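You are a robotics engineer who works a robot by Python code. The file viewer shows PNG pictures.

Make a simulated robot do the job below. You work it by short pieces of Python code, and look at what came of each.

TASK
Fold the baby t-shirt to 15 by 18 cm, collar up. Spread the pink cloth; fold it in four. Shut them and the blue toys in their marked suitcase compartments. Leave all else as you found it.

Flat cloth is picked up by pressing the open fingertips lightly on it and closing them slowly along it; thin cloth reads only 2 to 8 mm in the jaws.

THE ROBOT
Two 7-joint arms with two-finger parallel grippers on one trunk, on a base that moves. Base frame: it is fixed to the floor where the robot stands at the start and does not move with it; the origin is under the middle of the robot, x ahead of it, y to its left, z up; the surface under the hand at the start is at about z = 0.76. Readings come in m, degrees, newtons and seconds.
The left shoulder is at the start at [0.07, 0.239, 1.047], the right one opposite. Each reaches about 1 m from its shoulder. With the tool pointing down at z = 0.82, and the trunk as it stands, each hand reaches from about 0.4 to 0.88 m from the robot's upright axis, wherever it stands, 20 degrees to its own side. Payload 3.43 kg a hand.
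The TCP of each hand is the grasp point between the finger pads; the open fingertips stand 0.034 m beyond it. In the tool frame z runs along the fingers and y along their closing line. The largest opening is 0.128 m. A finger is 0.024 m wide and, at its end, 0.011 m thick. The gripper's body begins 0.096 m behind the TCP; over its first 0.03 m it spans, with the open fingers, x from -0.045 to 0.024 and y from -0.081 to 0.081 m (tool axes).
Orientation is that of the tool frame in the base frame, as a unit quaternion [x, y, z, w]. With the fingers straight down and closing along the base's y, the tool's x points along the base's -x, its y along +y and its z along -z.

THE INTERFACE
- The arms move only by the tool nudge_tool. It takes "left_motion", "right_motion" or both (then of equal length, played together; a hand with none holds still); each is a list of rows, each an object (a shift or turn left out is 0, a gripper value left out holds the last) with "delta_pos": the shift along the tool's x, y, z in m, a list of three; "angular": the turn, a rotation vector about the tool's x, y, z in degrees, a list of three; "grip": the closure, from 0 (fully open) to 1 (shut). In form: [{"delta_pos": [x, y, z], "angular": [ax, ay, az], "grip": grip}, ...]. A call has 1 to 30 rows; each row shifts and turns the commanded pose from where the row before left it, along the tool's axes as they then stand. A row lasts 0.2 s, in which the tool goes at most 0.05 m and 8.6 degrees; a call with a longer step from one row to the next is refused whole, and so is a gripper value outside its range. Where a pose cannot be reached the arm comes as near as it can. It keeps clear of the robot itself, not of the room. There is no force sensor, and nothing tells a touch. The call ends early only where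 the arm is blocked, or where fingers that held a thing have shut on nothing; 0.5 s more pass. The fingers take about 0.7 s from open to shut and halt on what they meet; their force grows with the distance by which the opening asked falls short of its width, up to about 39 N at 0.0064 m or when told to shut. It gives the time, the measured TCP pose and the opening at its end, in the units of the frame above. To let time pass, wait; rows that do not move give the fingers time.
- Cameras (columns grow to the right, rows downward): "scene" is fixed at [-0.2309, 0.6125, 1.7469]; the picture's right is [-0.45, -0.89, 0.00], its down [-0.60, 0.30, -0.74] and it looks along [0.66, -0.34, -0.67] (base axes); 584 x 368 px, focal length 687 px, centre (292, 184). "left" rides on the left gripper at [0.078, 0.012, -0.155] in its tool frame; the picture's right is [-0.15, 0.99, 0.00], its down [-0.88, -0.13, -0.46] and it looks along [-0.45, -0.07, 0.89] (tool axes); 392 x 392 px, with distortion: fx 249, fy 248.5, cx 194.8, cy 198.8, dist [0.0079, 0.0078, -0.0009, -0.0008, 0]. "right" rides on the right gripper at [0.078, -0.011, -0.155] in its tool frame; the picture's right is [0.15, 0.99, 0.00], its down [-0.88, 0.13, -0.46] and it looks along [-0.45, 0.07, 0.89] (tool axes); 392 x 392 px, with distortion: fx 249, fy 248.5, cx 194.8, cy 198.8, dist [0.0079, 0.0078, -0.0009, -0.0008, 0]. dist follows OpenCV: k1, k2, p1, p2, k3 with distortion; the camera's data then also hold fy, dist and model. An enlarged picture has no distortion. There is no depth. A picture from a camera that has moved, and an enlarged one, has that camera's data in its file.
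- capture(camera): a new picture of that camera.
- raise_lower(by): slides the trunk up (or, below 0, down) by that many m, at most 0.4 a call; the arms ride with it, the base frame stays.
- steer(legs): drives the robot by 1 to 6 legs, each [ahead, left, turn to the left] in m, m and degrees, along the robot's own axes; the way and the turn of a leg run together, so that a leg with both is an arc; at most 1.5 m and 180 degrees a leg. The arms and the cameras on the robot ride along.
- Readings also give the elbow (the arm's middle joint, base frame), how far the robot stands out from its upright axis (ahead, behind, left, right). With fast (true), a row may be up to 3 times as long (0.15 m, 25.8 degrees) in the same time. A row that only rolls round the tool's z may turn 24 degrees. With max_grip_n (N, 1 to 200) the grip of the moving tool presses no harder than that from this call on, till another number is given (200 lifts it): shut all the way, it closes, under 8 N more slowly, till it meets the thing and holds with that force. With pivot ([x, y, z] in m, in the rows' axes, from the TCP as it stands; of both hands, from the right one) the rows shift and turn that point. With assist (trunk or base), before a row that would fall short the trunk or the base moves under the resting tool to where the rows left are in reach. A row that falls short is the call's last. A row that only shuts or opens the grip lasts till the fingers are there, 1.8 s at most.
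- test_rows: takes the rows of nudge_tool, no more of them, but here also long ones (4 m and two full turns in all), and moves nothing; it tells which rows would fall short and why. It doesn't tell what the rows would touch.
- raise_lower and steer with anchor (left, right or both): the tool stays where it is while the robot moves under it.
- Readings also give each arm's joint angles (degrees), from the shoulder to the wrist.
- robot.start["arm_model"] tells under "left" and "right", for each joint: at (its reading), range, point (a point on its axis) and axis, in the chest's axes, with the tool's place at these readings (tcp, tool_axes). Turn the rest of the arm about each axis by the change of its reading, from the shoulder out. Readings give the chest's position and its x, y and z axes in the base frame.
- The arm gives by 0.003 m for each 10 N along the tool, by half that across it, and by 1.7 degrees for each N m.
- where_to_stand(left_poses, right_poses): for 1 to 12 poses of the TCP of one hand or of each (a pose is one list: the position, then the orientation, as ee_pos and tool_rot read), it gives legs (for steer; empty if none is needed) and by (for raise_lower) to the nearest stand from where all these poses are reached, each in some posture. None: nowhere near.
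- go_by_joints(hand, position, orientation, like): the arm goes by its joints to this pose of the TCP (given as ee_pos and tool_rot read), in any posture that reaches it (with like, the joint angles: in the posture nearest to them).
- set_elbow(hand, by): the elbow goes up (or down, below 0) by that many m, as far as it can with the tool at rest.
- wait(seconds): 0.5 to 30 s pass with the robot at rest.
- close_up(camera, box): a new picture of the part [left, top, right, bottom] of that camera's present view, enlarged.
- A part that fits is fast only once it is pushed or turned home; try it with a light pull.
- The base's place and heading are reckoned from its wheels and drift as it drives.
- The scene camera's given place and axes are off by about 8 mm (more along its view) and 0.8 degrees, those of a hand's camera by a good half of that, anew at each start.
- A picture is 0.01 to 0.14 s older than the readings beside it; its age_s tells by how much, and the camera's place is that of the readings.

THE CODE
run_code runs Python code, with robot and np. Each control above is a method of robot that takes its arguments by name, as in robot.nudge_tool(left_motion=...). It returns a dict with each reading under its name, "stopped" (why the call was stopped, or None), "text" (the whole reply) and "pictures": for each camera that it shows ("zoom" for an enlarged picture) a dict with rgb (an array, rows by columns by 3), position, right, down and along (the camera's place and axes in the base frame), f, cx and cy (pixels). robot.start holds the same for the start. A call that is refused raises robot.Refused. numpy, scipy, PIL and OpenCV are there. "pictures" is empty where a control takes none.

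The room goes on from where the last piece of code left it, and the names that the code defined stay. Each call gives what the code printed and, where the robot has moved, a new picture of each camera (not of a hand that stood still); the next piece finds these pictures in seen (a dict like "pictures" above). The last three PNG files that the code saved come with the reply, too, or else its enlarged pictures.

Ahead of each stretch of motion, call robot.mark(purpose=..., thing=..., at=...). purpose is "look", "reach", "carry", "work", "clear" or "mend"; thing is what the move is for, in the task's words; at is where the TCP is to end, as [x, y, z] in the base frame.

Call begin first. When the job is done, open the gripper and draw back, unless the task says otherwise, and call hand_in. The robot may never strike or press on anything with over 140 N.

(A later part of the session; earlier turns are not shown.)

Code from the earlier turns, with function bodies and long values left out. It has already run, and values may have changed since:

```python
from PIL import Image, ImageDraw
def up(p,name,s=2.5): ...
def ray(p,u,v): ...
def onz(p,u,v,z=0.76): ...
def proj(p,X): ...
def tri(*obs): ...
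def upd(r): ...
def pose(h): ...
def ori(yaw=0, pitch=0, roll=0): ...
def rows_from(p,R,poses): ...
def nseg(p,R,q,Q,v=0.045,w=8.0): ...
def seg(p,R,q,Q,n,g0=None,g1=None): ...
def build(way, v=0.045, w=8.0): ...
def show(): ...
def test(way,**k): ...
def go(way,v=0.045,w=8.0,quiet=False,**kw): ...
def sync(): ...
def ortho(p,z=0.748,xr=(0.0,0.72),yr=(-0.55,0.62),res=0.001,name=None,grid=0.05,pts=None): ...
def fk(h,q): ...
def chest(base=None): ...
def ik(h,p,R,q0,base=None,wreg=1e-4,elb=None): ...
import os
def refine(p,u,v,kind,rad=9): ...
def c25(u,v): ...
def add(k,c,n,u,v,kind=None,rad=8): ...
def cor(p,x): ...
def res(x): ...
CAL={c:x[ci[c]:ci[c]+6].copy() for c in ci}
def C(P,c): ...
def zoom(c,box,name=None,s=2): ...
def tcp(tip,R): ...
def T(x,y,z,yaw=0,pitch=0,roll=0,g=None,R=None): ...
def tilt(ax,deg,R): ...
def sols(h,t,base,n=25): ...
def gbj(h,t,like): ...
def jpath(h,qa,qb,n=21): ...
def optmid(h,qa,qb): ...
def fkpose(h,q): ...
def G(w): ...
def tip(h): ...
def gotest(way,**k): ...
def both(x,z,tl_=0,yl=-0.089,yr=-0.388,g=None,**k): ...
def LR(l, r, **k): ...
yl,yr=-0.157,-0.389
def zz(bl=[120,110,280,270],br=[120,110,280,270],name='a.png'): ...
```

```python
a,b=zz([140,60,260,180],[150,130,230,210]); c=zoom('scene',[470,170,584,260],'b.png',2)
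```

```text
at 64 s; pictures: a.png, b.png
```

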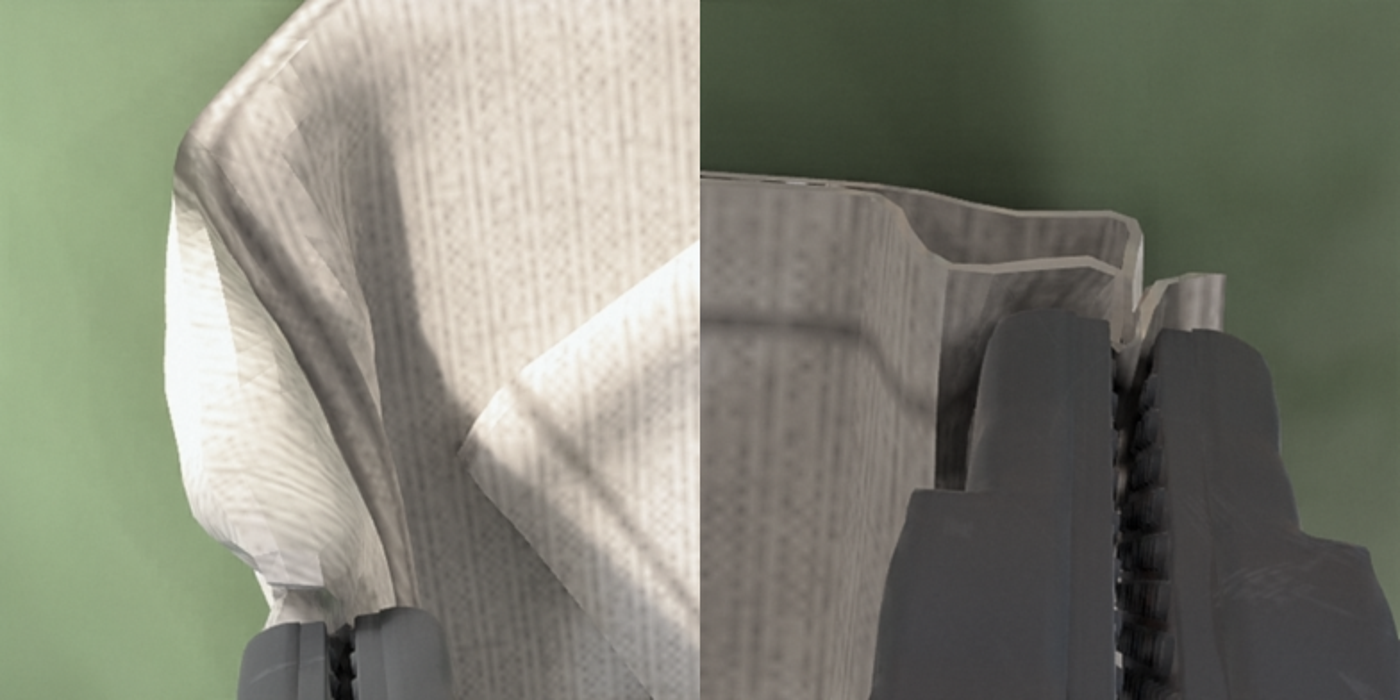

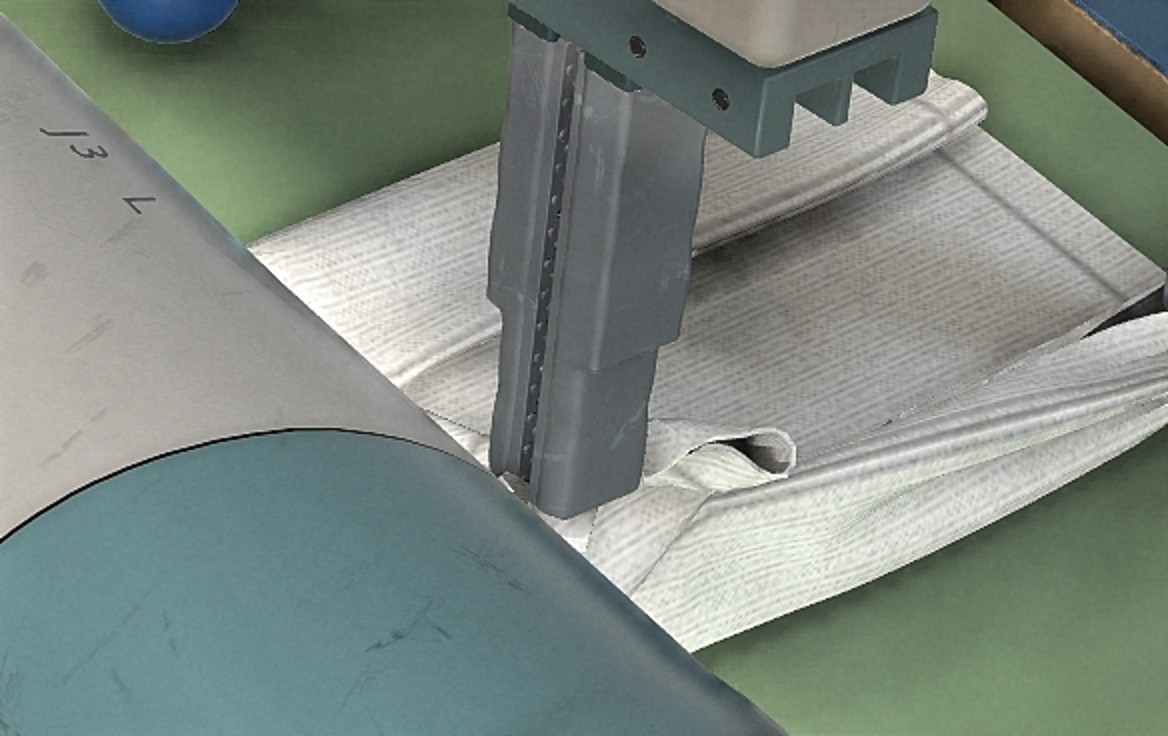

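```python
r=gotest([LR((0.41,yl,0.842,15,None),(0.398,yr,0.806,20,None),v=0.01),
          LR((0.44,yl,0.825,22,None),(0.415,yr,0.808,32,None),v=0.01),
          LR((0.465,yl,0.80,28,None),(0.416,yr,0.792,40,None),v=0.01)])
_=zz([80,40,320,280],[110,90,270,250]); c=zoom('scene',[450,160,584,280],'b.png',2)
```

```text
left [ 0.4818 -0.1575  0.8292] err [ 0.838  -0.5    -0.8202] rot err 0.2 w 0.0022 J [84.1, -2.4, -96.8, 56.2, 112.3, -95.9, -31.6] elb [0.388, 0.1121, 1.093]
right [ 0.4379 -0.3885  0.8183] err [0.0452 0.5    0.2545] rot err 0.2 w 0.003 J [88.1, 38.6, -109.2, 77.7, 116.9, -101.7, -53.0] elb [0.317, -0.559, 1.119]
t 66.4 base [-0.1044, -0.0791, -0.1] chest [-0.1002, -0.0785, 1.1408]
at 66 s; pictures: scene, right, left, a.png, b.png
```

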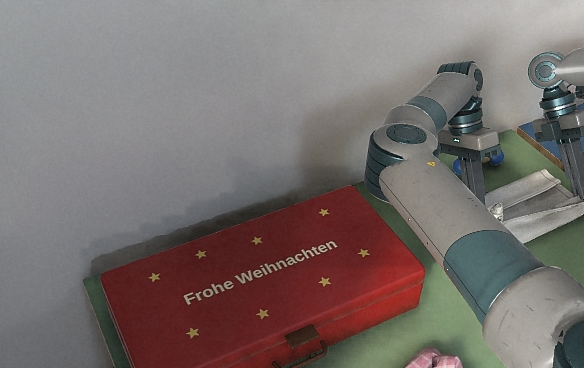

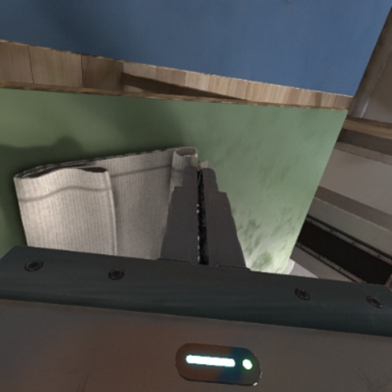

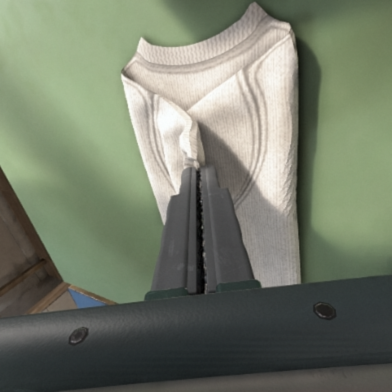

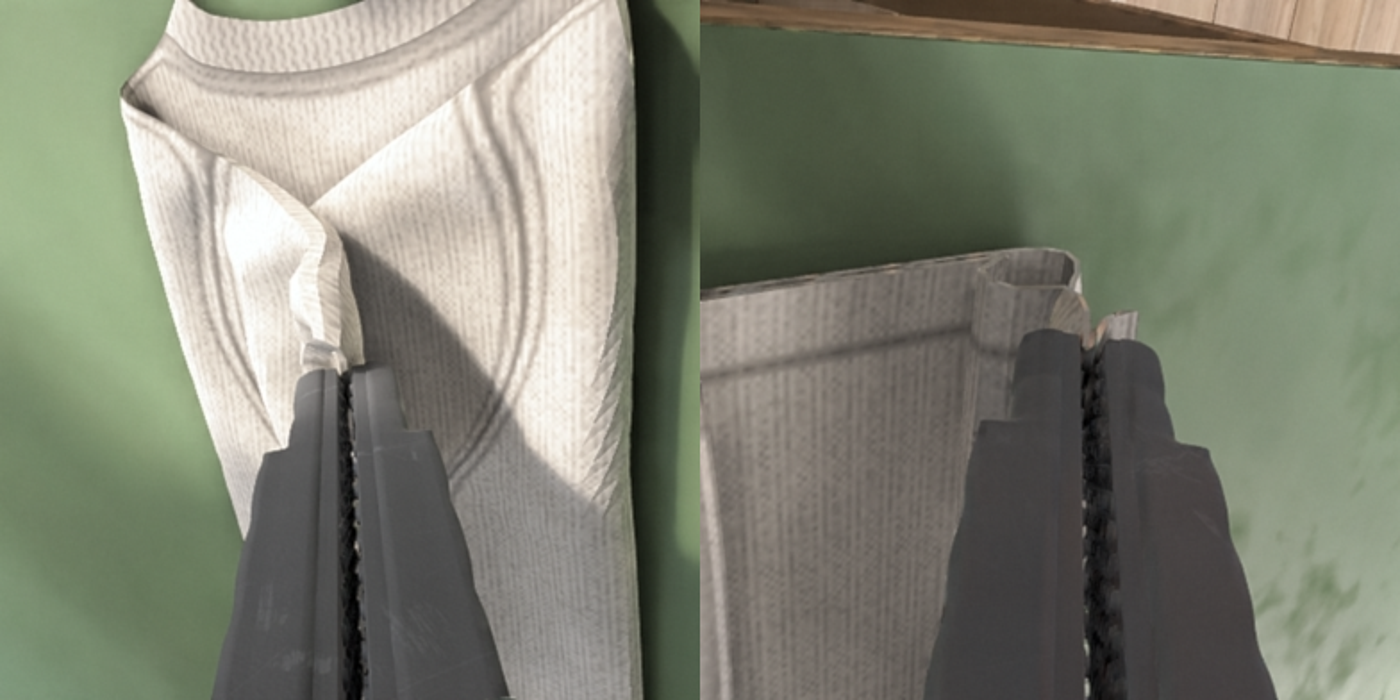

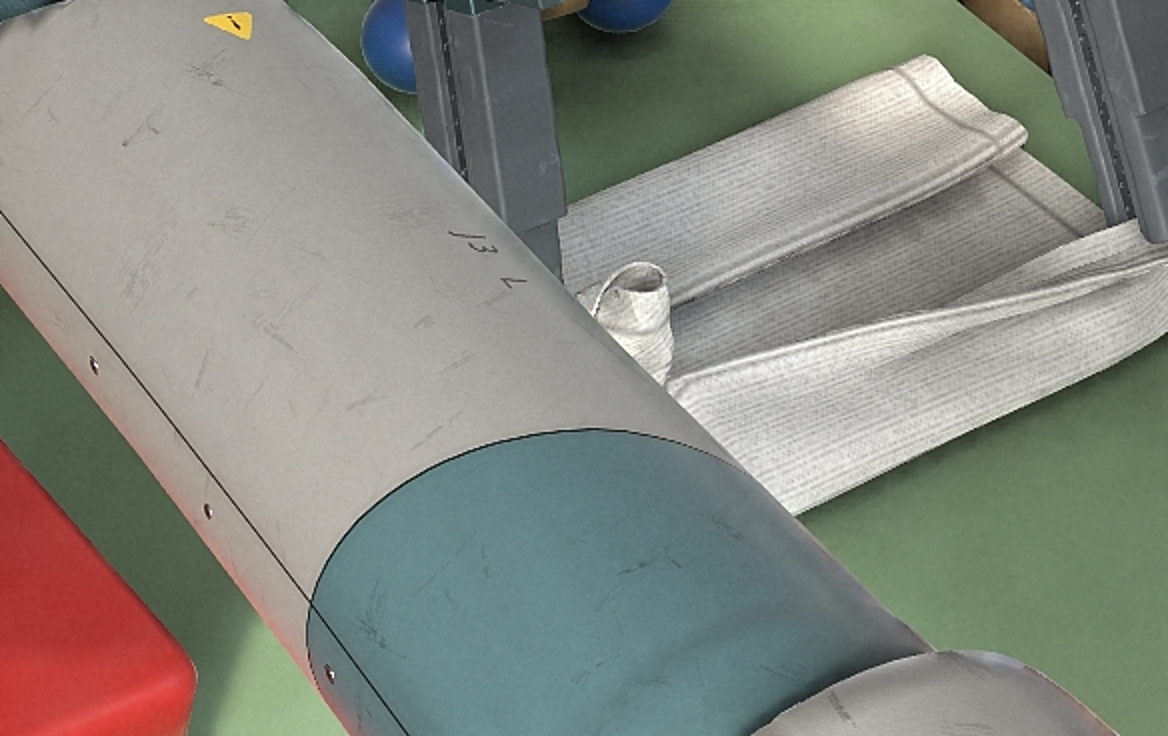

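```python
k=dict(z=0.766,xr=(0.33,0.58),yr=(-0.44,-0.02),res=0.0004)
for c,n in(('left','a'),('right','b'),('scene','c')): ortho(C(seen,c),name=n+'.png',grid=0.025,**k)
```

```text
at 66 s; pictures: a.png, b.png, c.png
```

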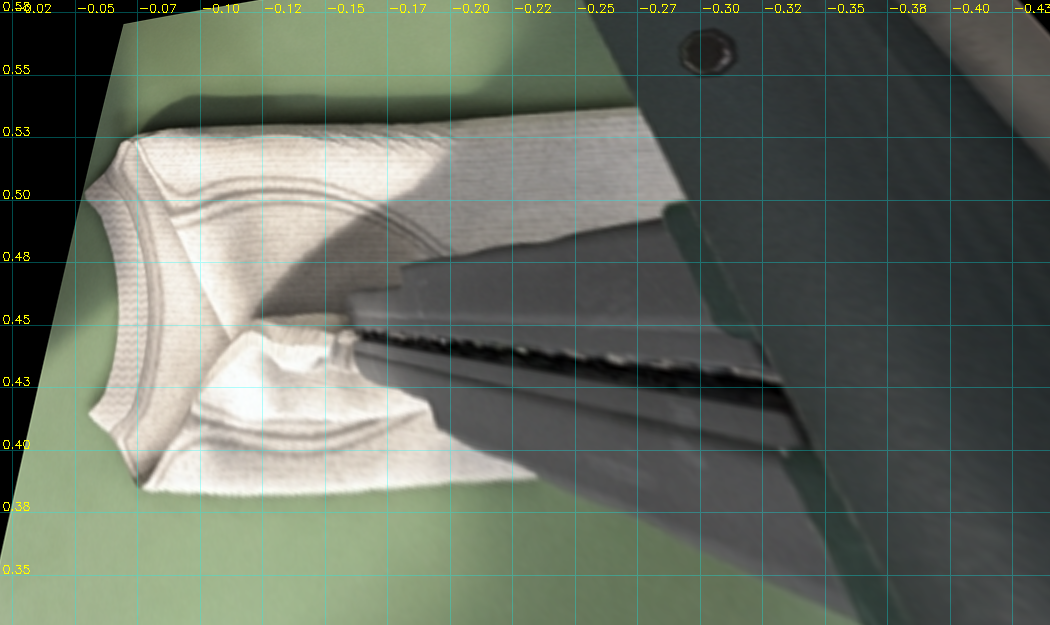

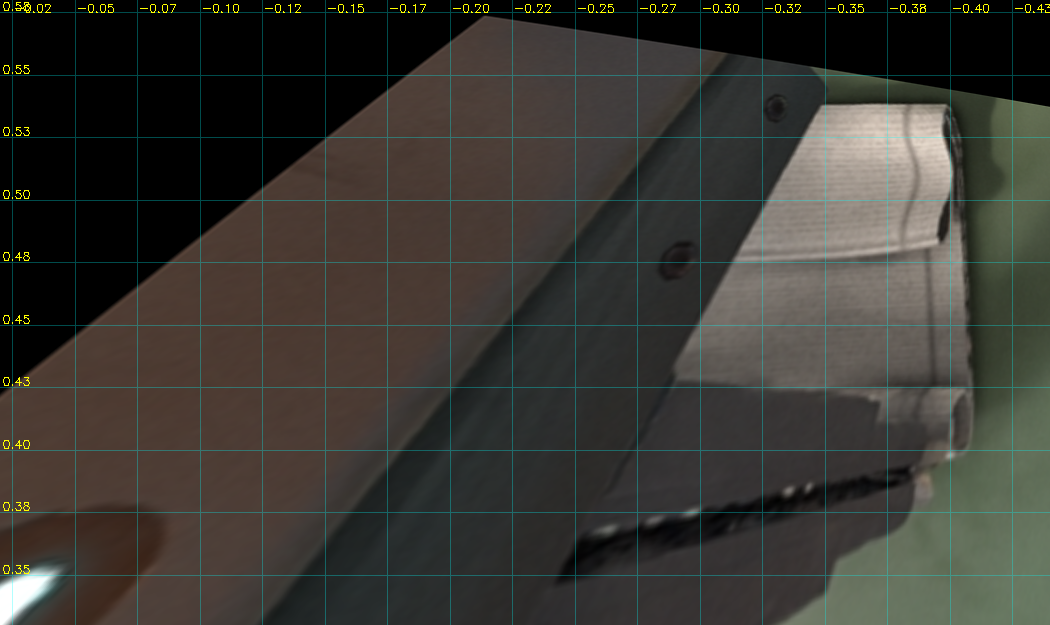

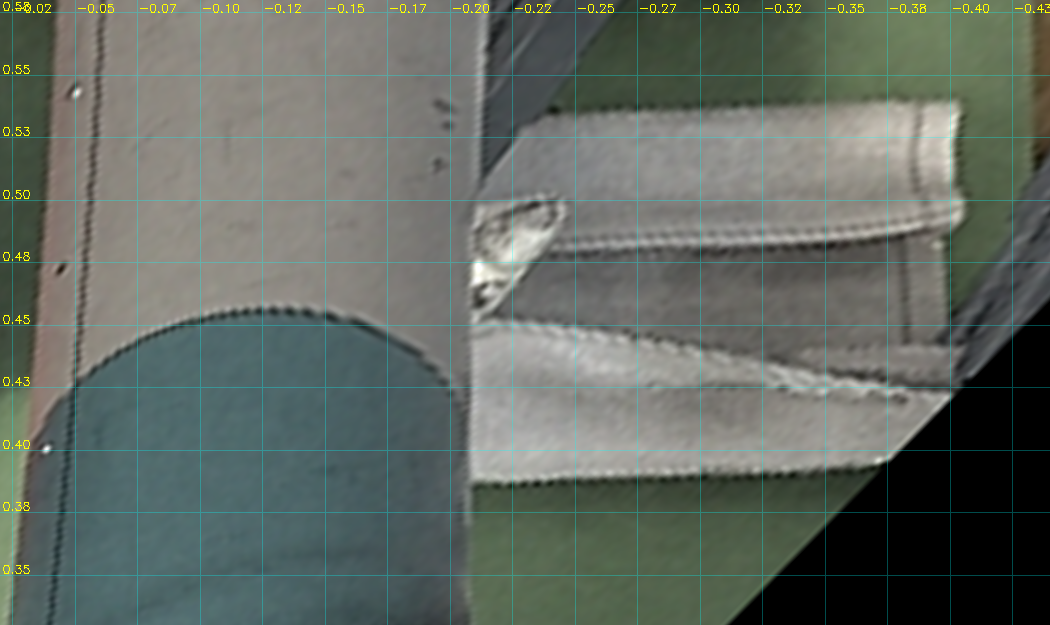

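```python
r=gotest([LR((0.471,yl,0.782,28,None),(0.423,yr,0.780,40,None),v=0.008)],quiet=True)
robot.mark(purpose='clear',thing='baby t-shirt',at=[0.52,yl,0.87])
r=gotest([LR((0.478,yl,0.781,24,G(0.018)),(0.429,yr,0.779,33,G(0.016)),n=3),
          LR((0.495,yl,0.783,18,None),(0.440,yr,0.780,24,None),v=0.007),
          LR((0.515,yl,0.786,12,None),(0.455,yr,0.784,16,None),v=0.007),
          LR((0.522,yl,0.81,8,None),(0.460,yr,0.81,10,None),v=0.015),
          LR((0.50,-0.14,0.90,0,G(0.05)),(0.47,-0.385,0.90,0,G(0.05)))])
```

```text
left [ 0.5006 -0.1403  0.9332] err [ 0.6 -0.3 -0.8] rot err 0.3 w 0.05 J [98.5, 6.9, -97.5, 84.8, 99.1, -84.1, -13.2] elb [0.389, 0.182, 1.201]
right [ 0.4697 -0.3851  0.9337] err [-0.3 -0.1 -0.3] rot err 0.2 w 0.0503 J [103.3, 52.6, -103.4, 108.4, 96.5, -84.9, -35.6] elb [0.243, -0.637, 1.199]
t 71.0 base [-0.1044, -0.0791, -0.1] chest [-0.1008, -0.0784, 1.1406]
at 71 s; pictures: scene, right, left
```

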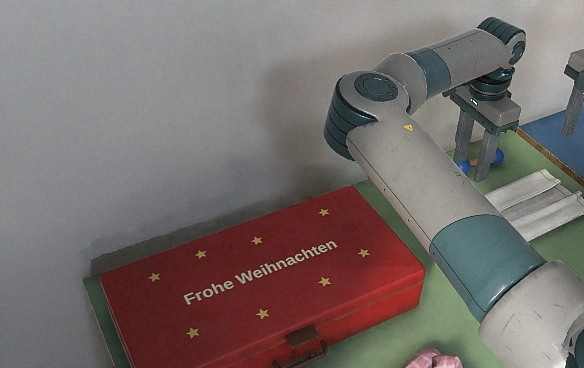

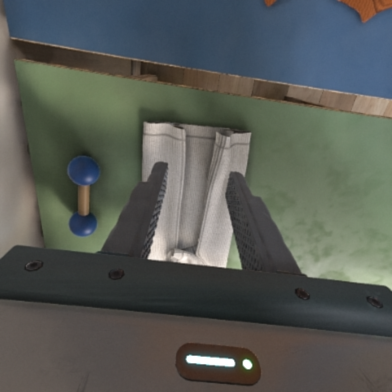

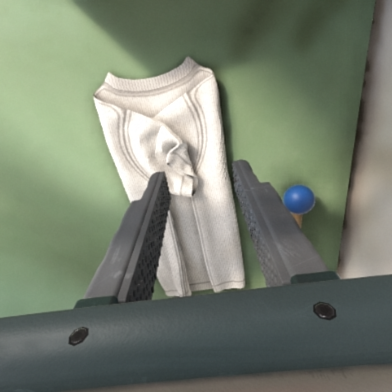

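```python
P6=dict(seen)
k=dict(z=0.768,xr=(0.33,0.58),yr=(-0.44,-0.02),res=0.0004)
for c,n in(('left','a'),('right','b')): ortho(C(seen,c),name=n+'.png',grid=0.025,**k)
c=zoom('scene',[450,160,584,280],'c.png',2)
```

```text
at 71 s; pictures: a.png, b.png, c.png
```

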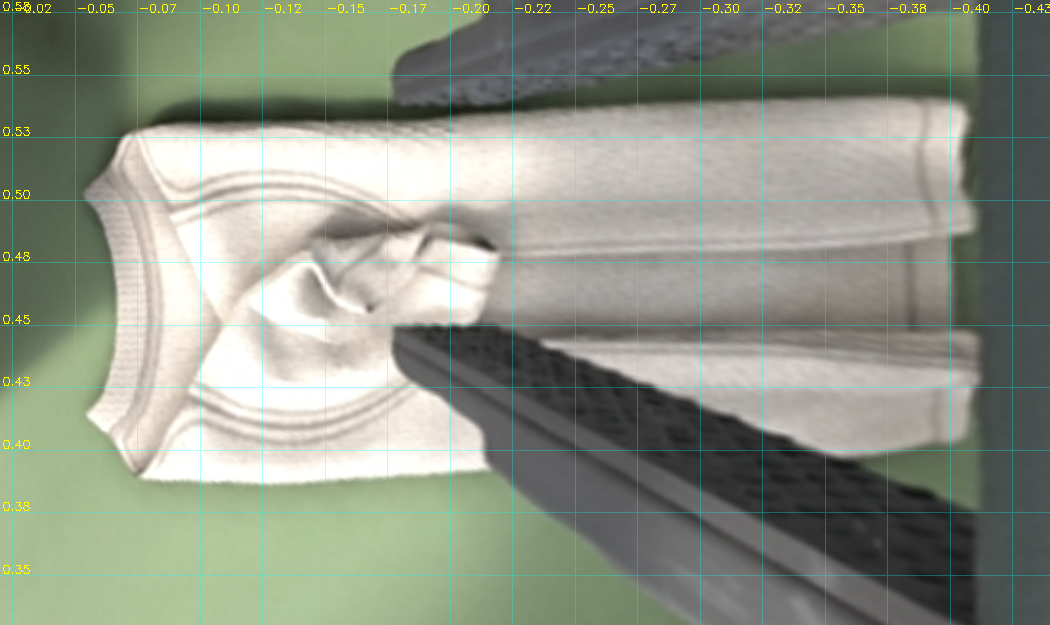

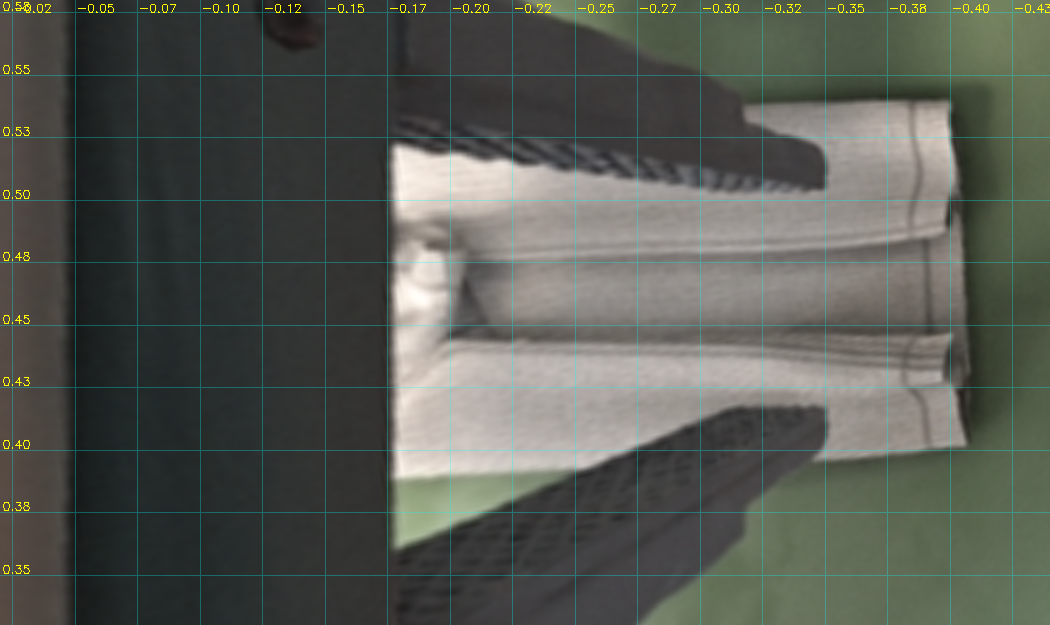

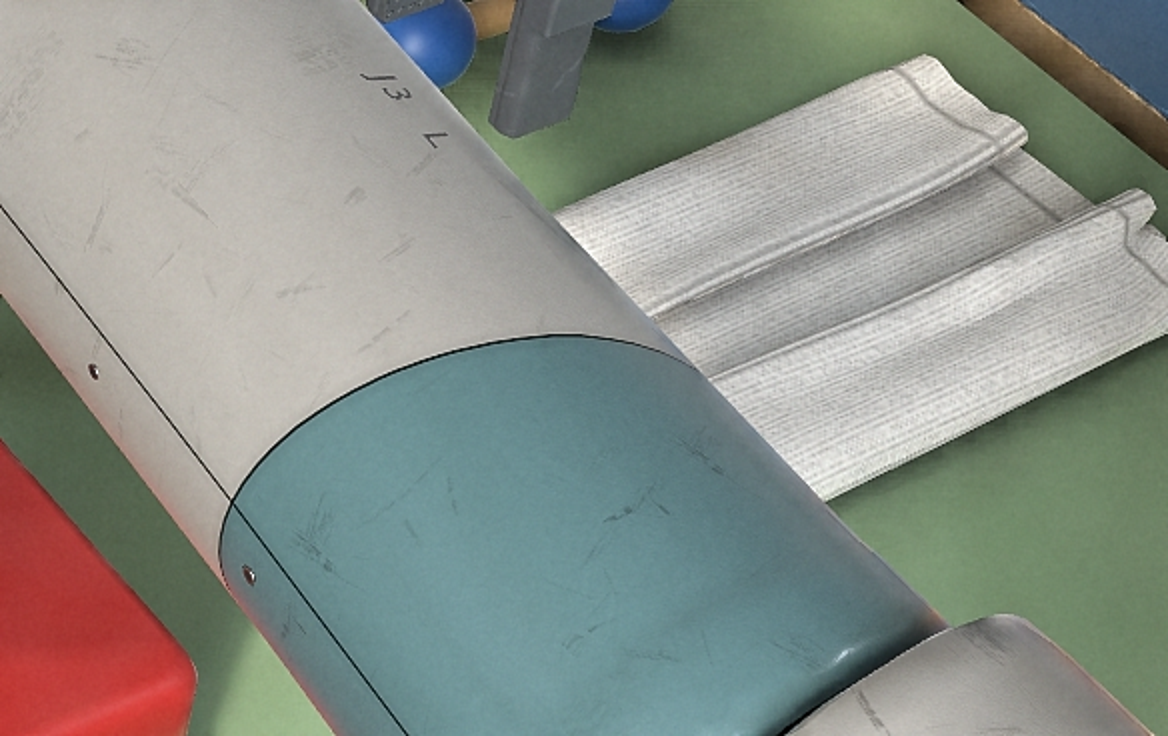

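```python
a,b=zz([125,105,225,205],[135,215,225,275])
```

```text
at 71 s; pictures: a.png
```

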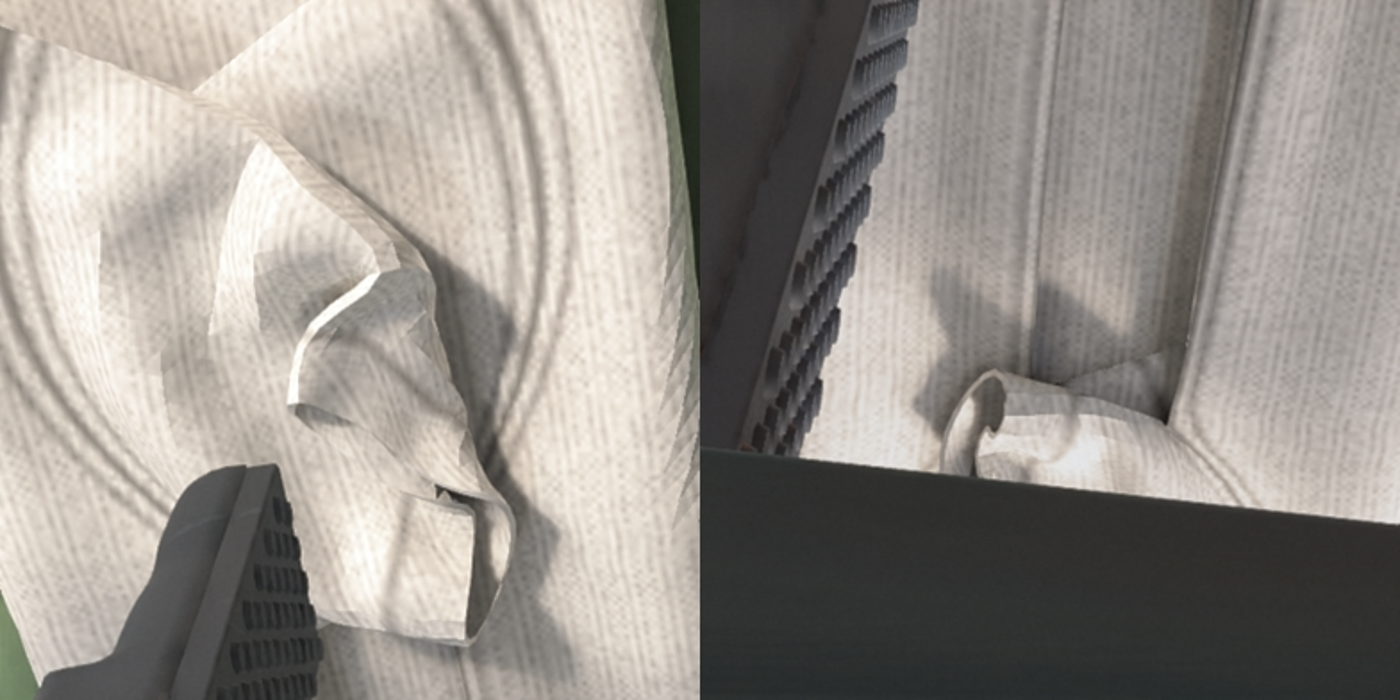

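```python
print(tri((a,470/700*392,645/700*392),(b,295/700*392,370/700*392)),onz(a,297/700*392,407/700*392,0.80),onz(a,297/700*392,407/700*392,0.785))
robot.mark(purpose='mend',thing='baby t-shirt',at=[0.507,-0.152,0.806])
r=gotest([dict(left=T(0.437,-0.151,0.825,-90,g=G(0.004))),dict(left=T(0.433,-0.151,0.777,-90),v=0.018),
          dict(left=T(0.475,-0.151,0.775,-90),v=0.009),dict(left=T(0.508,-0.151,0.772,-90),v=0.008),
          dict(left=T(0.511,-0.151,0.80,-90),v=0.015),dict(left=T(0.47,-0.135,0.88,-80,g=G(0.05)))])
a=zoom('left',[110,60,300,250],'a.png',2)
```

```text
(array([ 0.4815, -0.2155,  0.7794]), [0.0003, 0.0003]) [ 0.462  -0.1568  0.8   ] [ 0.4594 -0.1618  0.785 ]
left [ 0.4704 -0.1351  0.9138] err [ 0.4 -0.1 -0.2] rot err 0.3 w 0.0503 J [97.6, 8.3, -99.4, 91.8, 97.2, -81.6, 2.3] elb [0.389, 0.192, 1.198]
right [ 0.4695 -0.385   0.9339] err [-0.5  0.  -0.1] rot err 0.2 w 0.0503 J [102.9, 52.6, -103.6, 108.4, 96.1, -84.4, -35.6] elb [0.243, -0.637, 1.202]
t 75.8 base [-0.1044, -0.0791, -0.1] chest [-0.101, -0.0784, 1.146]
at 76 s; pictures: scene, left, a.png
```

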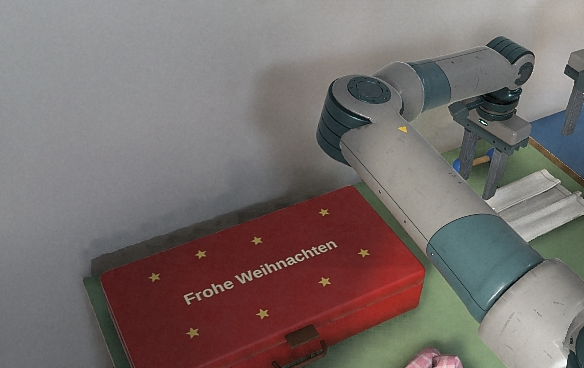

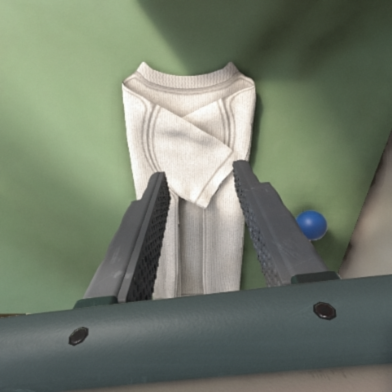

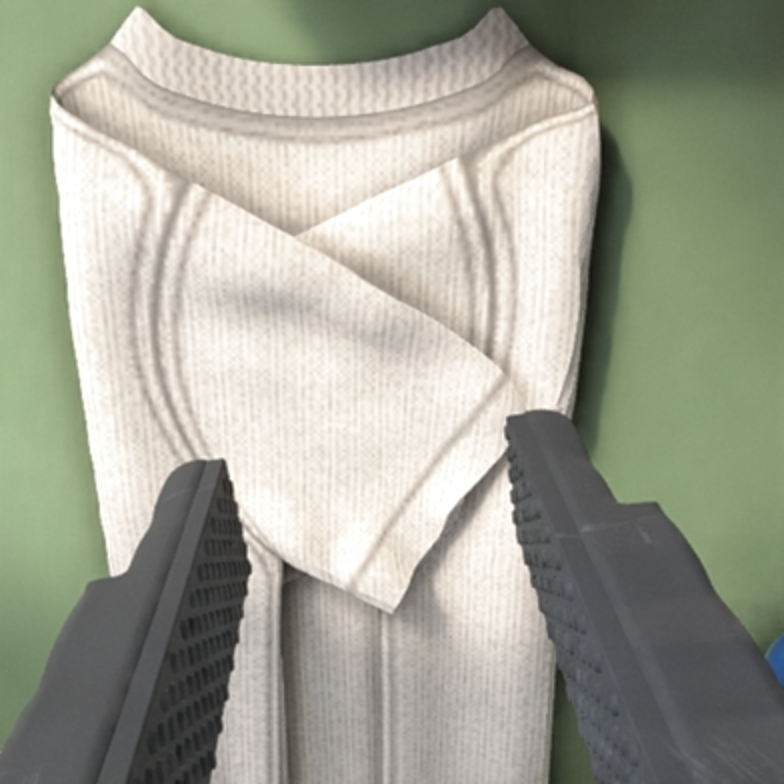

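```python
P7=dict(seen)
k=dict(z=0.767,xr=(0.35,0.58),yr=(-0.42,-0.02),res=0.0004)
ortho(C(seen,'left'),name='a.png',grid=0.02,**k)
_=ortho(zoom('right',[120,100,280,260]),name='b.png',grid=0.02,**k)
```

```text
at 76 s; pictures: a.png, b.png
```

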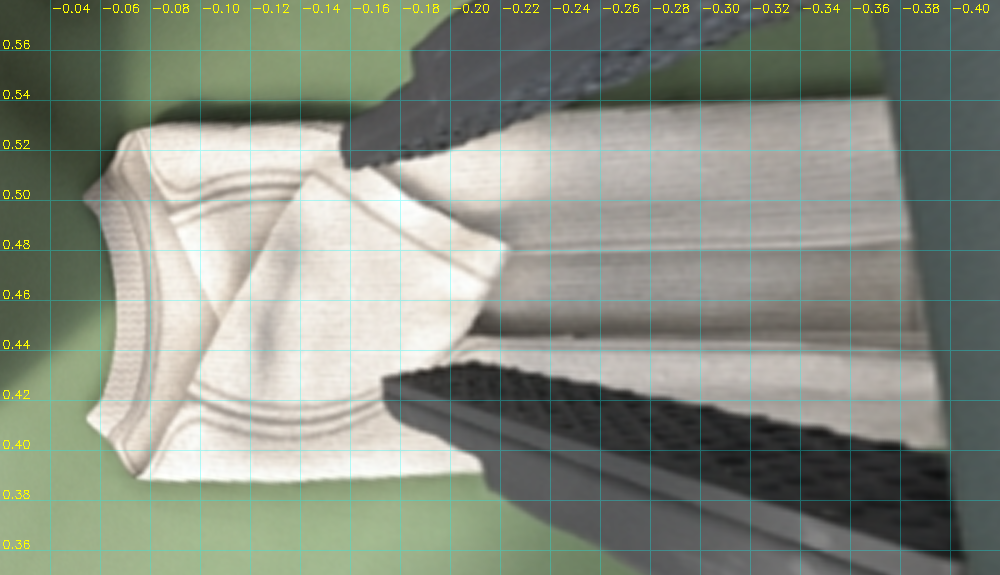

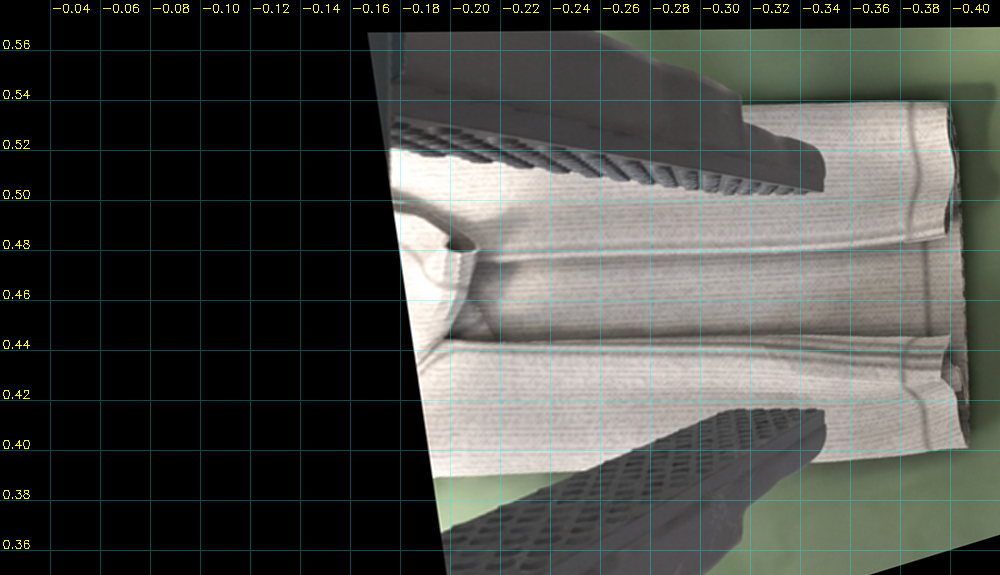

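```python
def HF(y,z,dx=0,ty=0,ap=8,g=None,xl=0.405,xr=0.514,**k):
    # ty>0: fingers point to +y
    Rl=tilt('x',ty,tilt('y',-ap,ori(0))); Rr=tilt('x',ty,tilt('y',ap,ori(180)))
    return dict(left=T(xl+dx,y,z,R=Rl,g=g),right=T(xr+dx,y,z,R=Rr,g=g),**k)
print(HF(-0.38,0.78,0,25)['left'][1].apply([0,0,1]),HF(-0.38,0.78,0,25)['right'][1].apply([0,0,1]))
for hd in(-12,-18,-24):
    base=(-0.104,-0.079,hd,1.145); print(hd)
    qq={'left':[90,10,-100,100,80,-80,80],'right':[90,10,-100,70,90,-90,-120]}
    for s in(HF(-0.085,0.762),HF(-0.24,0.90,0.005,12),HF(-0.385,0.785,0.01,25),HF(-0.43,0.78,0.01,5)):
        for h in('left','right'):
            q,e,el,m=ik(h,s[h][0],s[h][1],qq[h],base); qq[h]=q; print('  ',h,np.round(q),round(e,4),el,round(m))
a=zoom('right',[60,30,200,110],'a.png',2)
```

```text
[ 0.1392  0.4185 -0.8975] [-0.1392  0.4185 -0.8975]
-12
   left [  84.   30. -103.  122.   69.  -81.  108.] 0.0 [0.4291 0.2399 1.1   ] 22
   right [  82.   -6.  -97.   62.   93.  -86. -125.] 0.0 [ 0.3394 -0.3426  1.0841] 17
   left [ 96.   2. -94.  96.  91. -99. 104.] 0.0 [0.4293 0.0368 1.1865] 16
   right [  89.   18.  -85.   77.  102.  -91. -134.] 0.0 [ 0.3011 -0.516   1.139 ] 24
   left [  77.  -23.  -90.   54.   68. -109.   86.] 0.0261 [ 0.3365 -0.1308  1.0588] 0
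   right [  76.   31.  -82.   66.  105.  -85. -162.] 0.0 [ 0.2393 -0.5959  1.0568] 10
   left [ 75. -21. -85.  58.  65. -96.  89.] 0.0 [ 0.3453 -0.1167  1.0497] 2
   right [  81.   29.  -90.   70.   92.  -88. -152.] 0.0 [ 0.2533 -0.5864  1.0863] 20
-18
   left [  84.   37. -104.  127.   68.  -82.  111.] 0.0 [0.4493 0.2352 1.101 ] 17
   right [  81.  -15.  -96.   52.   92.  -87. -131.] 0.0 [ 0.3127 -0.3189  1.0802] 8
   left [ 96.  10. -95. 101.  91. -99. 108.] 0.0 [0.4532 0.0317 1.1877] 16
   right [  89.    9.  -85.   69.  102.  -92. -138.] 0.0 [ 0.2844 -0.4951  1.14  ] 23
   left [  82.  -21. -100.   50.   80. -105.   88.] 0.0 [ 0.3449 -0.1667  1.0869] 2
   right [  77.   21.  -82.   57.  104.  -87. -166.] 0.0 [ 0.2325 -0.5702  1.0563] 6
   left [ 81. -12. -94.  66.  75. -91.  97.] 0.0 [ 0.3843 -0.1169  1.0804] 11
   right [  82.   19.  -90.   62.   92.  -89. -156.] 0.0 [ 0.244  -0.5625  1.0858] 16
-24
   left [  83.   44. -104.  131.   67.  -83.  114.] 0.0 [0.467  0.2303 1.1002] 13
   right [  77.  -23.  -90.   44.   84.  -91. -136.] 0.0049 [ 0.2829 -0.2977  1.0637] 0
   left [ 96.  17. -95. 107.  92. -99. 112.] 0.0 [0.476  0.0254 1.1866] 16
   right [  85.   -1.  -78.   60.   95.  -98. -143.] 0.0 [ 0.2676 -0.4659  1.1187] 17
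   left [  85.  -12. -103.   59.   87. -102.   94.] 0.0 [ 0.3806 -0.1683  1.1025] 11
   right [  75.   10.  -75.   46.   97.  -92. -170.] 0.0 [ 0.2256 -0.5322  1.0445] 2
   left [ 84.  -5. -98.  73.  80. -88. 102.] 0.0 [ 0.4153 -0.1215  1.0999] 18
   right [  79.    9.  -83.   52.   86.  -93. -162.] 0.0 [ 0.2329 -0.5296  1.0686] 10
at 76 s; pictures: a.png
```

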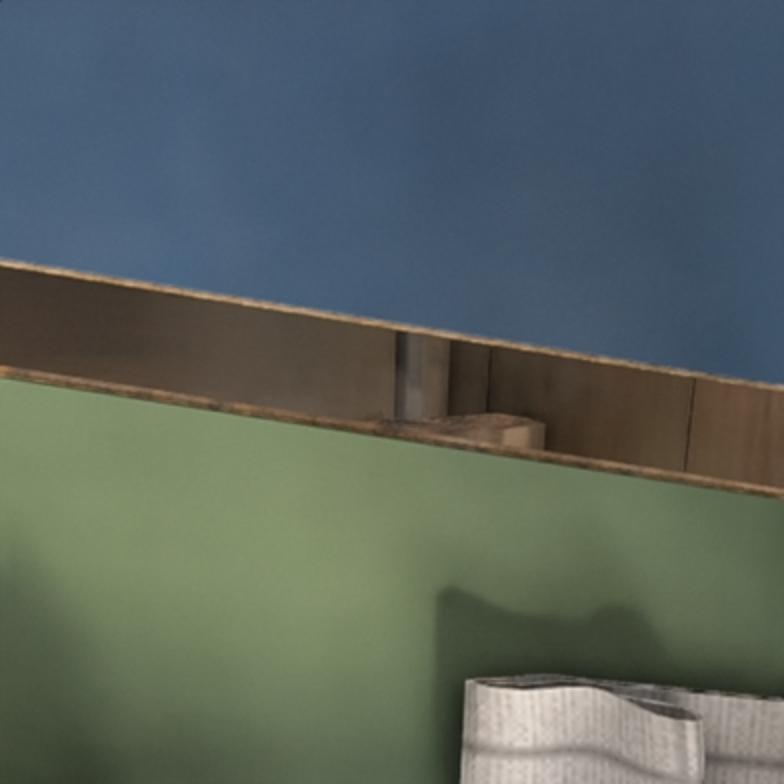

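```python
print('leg',onz(C(P6,'right'),285,98,0),onz(C(P6,'right'),157,77,0))
robot.mark(purpose='reach',thing='baby t-shirt',at=[0.405,-0.085,0.796])
r=upd(robot.steer(legs=[[0,0,-18.5]],anchor='both')); print(r['stopped']); sync(); show()
s=HF(-0.085,0.83,g=G(0.034))
way=[dict(left=T(0.39,-0.085,0.87,R=tilt('y',-8,ori(-5)),g=G(0.034)),right=T(0.53,-0.28,0.89,R=tilt('y',5,ori(160)),g=G(0.034))),
     HF(-0.087,0.85,g=G(0.034),xl=0.398,xr=0.524),s]
test(way)
```

```text
leg [ 0.1068 -0.4226  0.    ] [ 0.6286 -0.4244  0.    ]
None
left [ 0.4703 -0.1336  0.9139] err [0. 0. 0.] rot err 0.0 w 0.0503 J [99.2, 32.3, -101.5, 109.0, 95.0, -81.5, 14.2] elb [0.456, 0.201, 1.201]
right [ 0.4701 -0.3832  0.9338] err [0. 0. 0.] rot err 0.0 w 0.0503 J [99.3, 25.9, -100.3, 91.7, 98.0, -83.5, -44.0] elb [0.209, -0.601, 1.206]
t 79.4 base [-0.1063, -0.0775, -18.3] chest [-0.1009, -0.0781, 1.1468]
16 rows: every row is in reach
at 79 s; pictures: scene
```

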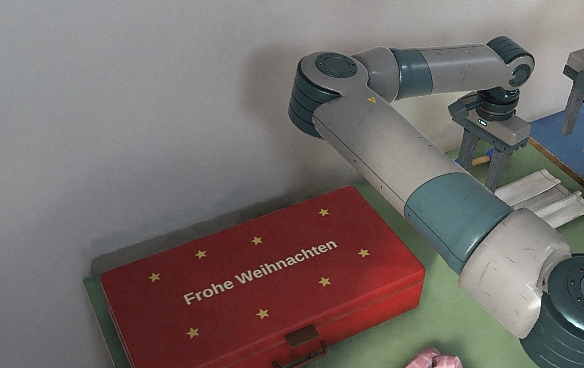

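```python
fold=[HF(-0.085,0.762),HF(-0.24,0.90,0.005,10),HF(-0.385,0.785,0.01,18),HF(-0.43,0.78,0.01,5)]
test(way+fold)
r=gotest(way)
k=dict(z=0.766,xr=(0.36,0.56),yr=(-0.18,-0.02),res=0.0003)
a=ortho(C(seen,'left'),name='a.png',grid=0.02,**k); b=ortho(C(seen,'right'),name='b.png',grid=0.02,**k)
Image.fromarray(np.hstack([np.array(Image.open('a.png')),np.array(Image.open('b.png'))])).save('a.png'); os.remove('b.png')
```

```text
30 rows: left hand would fall short: row 28 (row 28: the arm would meet the other arm; short by 0.021 m and 1.0 degrees; the last pose is in reach with the trunk moved by 0.05 m; with assist the robot looks for a place from which the rows are in reach)
left [ 0.4002 -0.0862  0.8632] err [-0.0681 -1.2    -0.4691] rot err 0.3 w 0.0329 J [96.1, 36.2, -106.2, 129.8, 77.7, -80.5, 113.3] elb [0.452, 0.23, 1.176]
right [ 0.519  -0.0868  0.8634] err [ 0.2681 -1.8    -0.2691] rot err 0.2 w 0.0344 J [88.7, -13.4, -96.6, 57.0, 98.6, -88.7, -128.5] elb [0.314, -0.331, 1.134]
t 84.1 base [-0.1063, -0.0775, -18.3] chest [-0.1006, -0.0764, 1.1463]
at 84 s; pictures: scene, right, left, a.png
```

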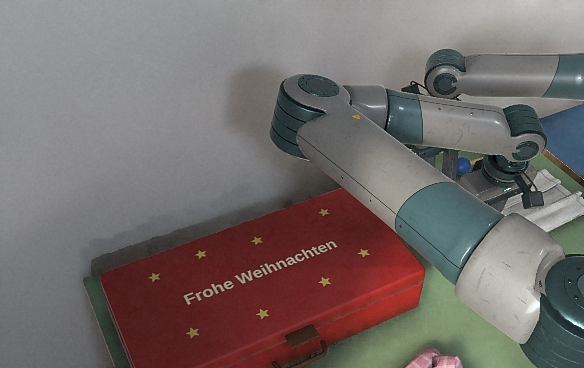

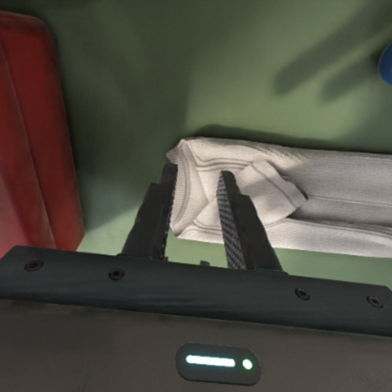

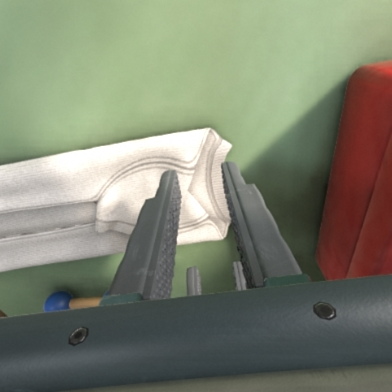

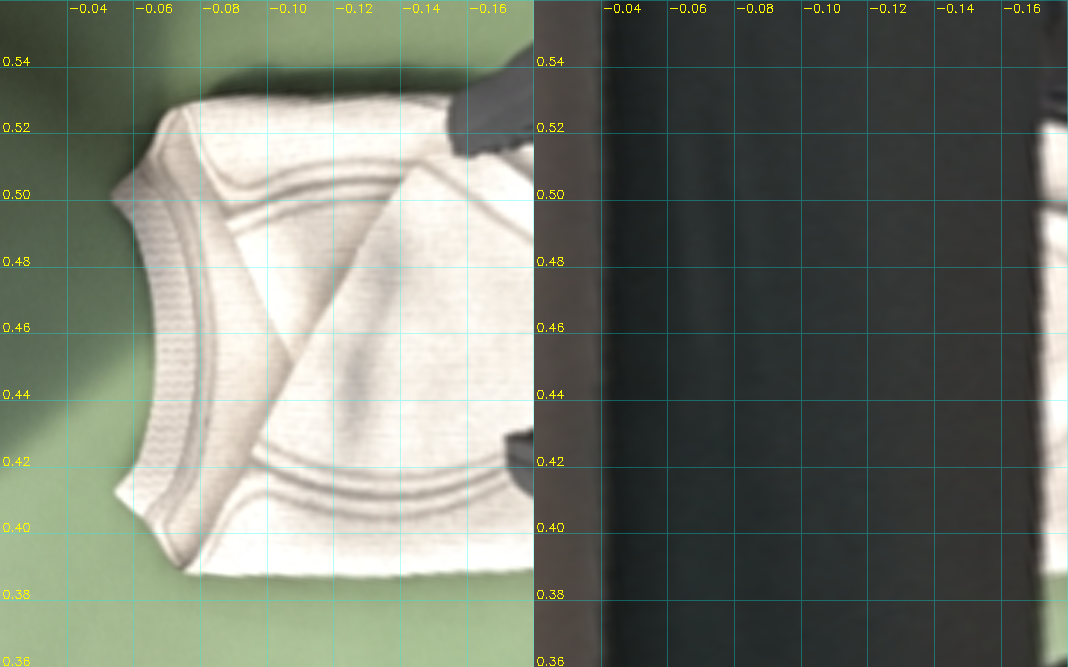

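```python
def cap(c): return cor(robot.capture(camera=c)['pictures'][c],CAL[c])
def side(files,name):
    ims=[np.array(Image.open(f)) for f in files]; Image.fromarray(np.hstack(ims)).save(name)
    for f in files:
        if f!=name: os.remove(f)
k=dict(z=0.766,xr=(0.36,0.56),yr=(-0.18,-0.02),res=0.0003)
ortho(cap('left'),name='a.png',grid=0.02,**k); ortho(cap('right'),name='b.png',grid=0.02,**k); side(['a.png','b.png'],'a.png')
def HF(y,z,dx=0,ty=0,ap=8,g=None,xl=0.405,xr=0.514,tyr=None,**k):
    Rl=tilt('x',ty,tilt('y',-ap,ori(0))); Rr=tilt('x',ty if tyr is None else tyr,tilt('y',ap,ori(180)))
    return dict(left=T(xl+dx,y,z,R=Rl,g=g),right=T(xr+dx,y,z,R=Rr,g=g),**k)
for tl_,tr_ in((10,20),(5,15),(10,25),(0,10),(15,25)):
    print(tl_,tr_,end=' '); test([HF(-0.085,0.762),HF(-0.24,0.90,0.005,tl_/2,tyr=tr_/2),HF(-0.385,0.785,0.01,tl_,tyr=tr_),HF(-0.44,0.78,0.01,0,tyr=10)])
```

```text
10 20 14 rows: every row is in reach
5 15 14 rows: every row is in reach
10 25 14 rows: every row is in reach
0 10 14 rows: every row is in reach
15 25 14 rows: every row is in reach
at 84 s; pictures: scene, a.png
```

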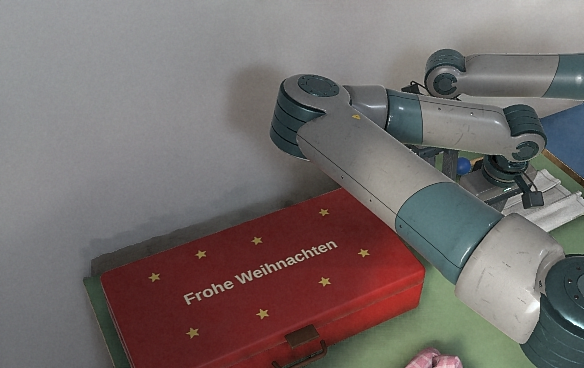

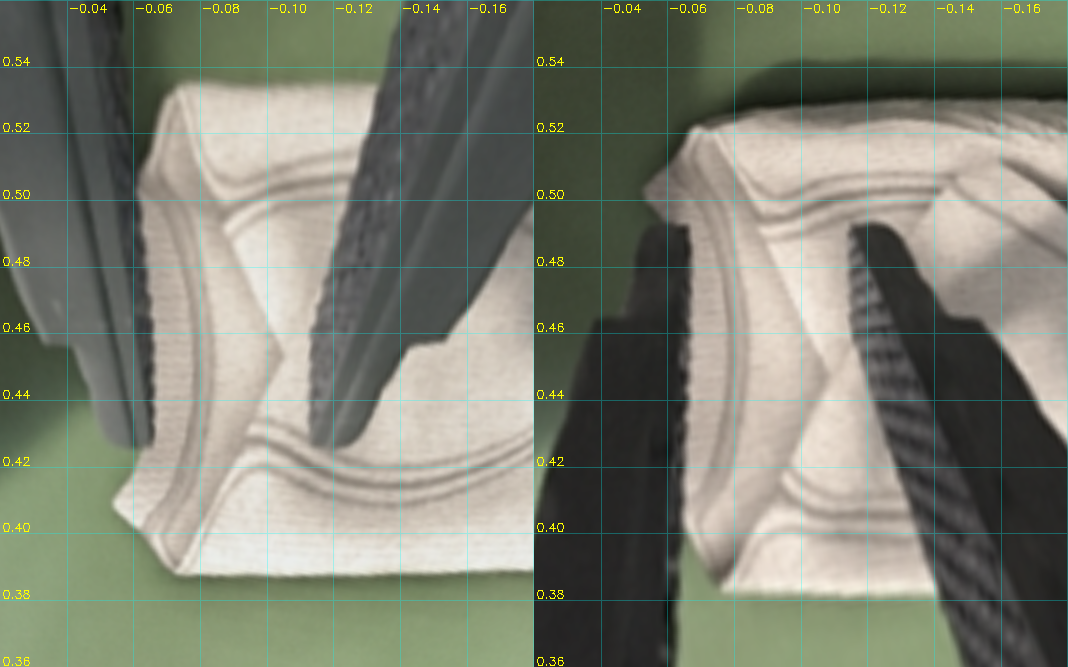

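```python
kw=dict(ap=7,xl=0.406,xr=0.511)
robot.mark(purpose='reach',thing='baby t-shirt',at=[0.402,-0.092,0.796])
r=gotest([HF(-0.092,0.79,ty=-3,g=G(0.036),**kw),HF(-0.092,0.770,ty=-3,v=0.01,**kw),HF(-0.092,0.7622,ty=-3,v=0.004,**kw)])
if r:
    print(tip('left'),tip('right'))
    _=zz()
```

```text
left [ 0.402  -0.0922  0.798 ] err [ 0.1436 -1.9662  2.0997] rot err 0.3 w 0.0359 J [88.1, 36.8, -108.4, 127.0, 68.3, -75.5, 112.9] elb [0.452, 0.234, 1.126]
right [ 0.5155 -0.0923  0.7988] err [ 0.3564 -2.0662  2.8997] rot err 0.2 w 0.0344 J [84.1, -14.6, -101.2, 55.6, 94.3, -85.2, -128.0] elb [0.312, -0.322, 1.101]
t 85.6 base [-0.1063, -0.0775, -18.3] chest [-0.1015, -0.0763, 1.148]
[ 0.4063 -0.094   0.7643] [ 0.5114 -0.094   0.7651]
at 86 s; pictures: scene, right, left, a.png
```

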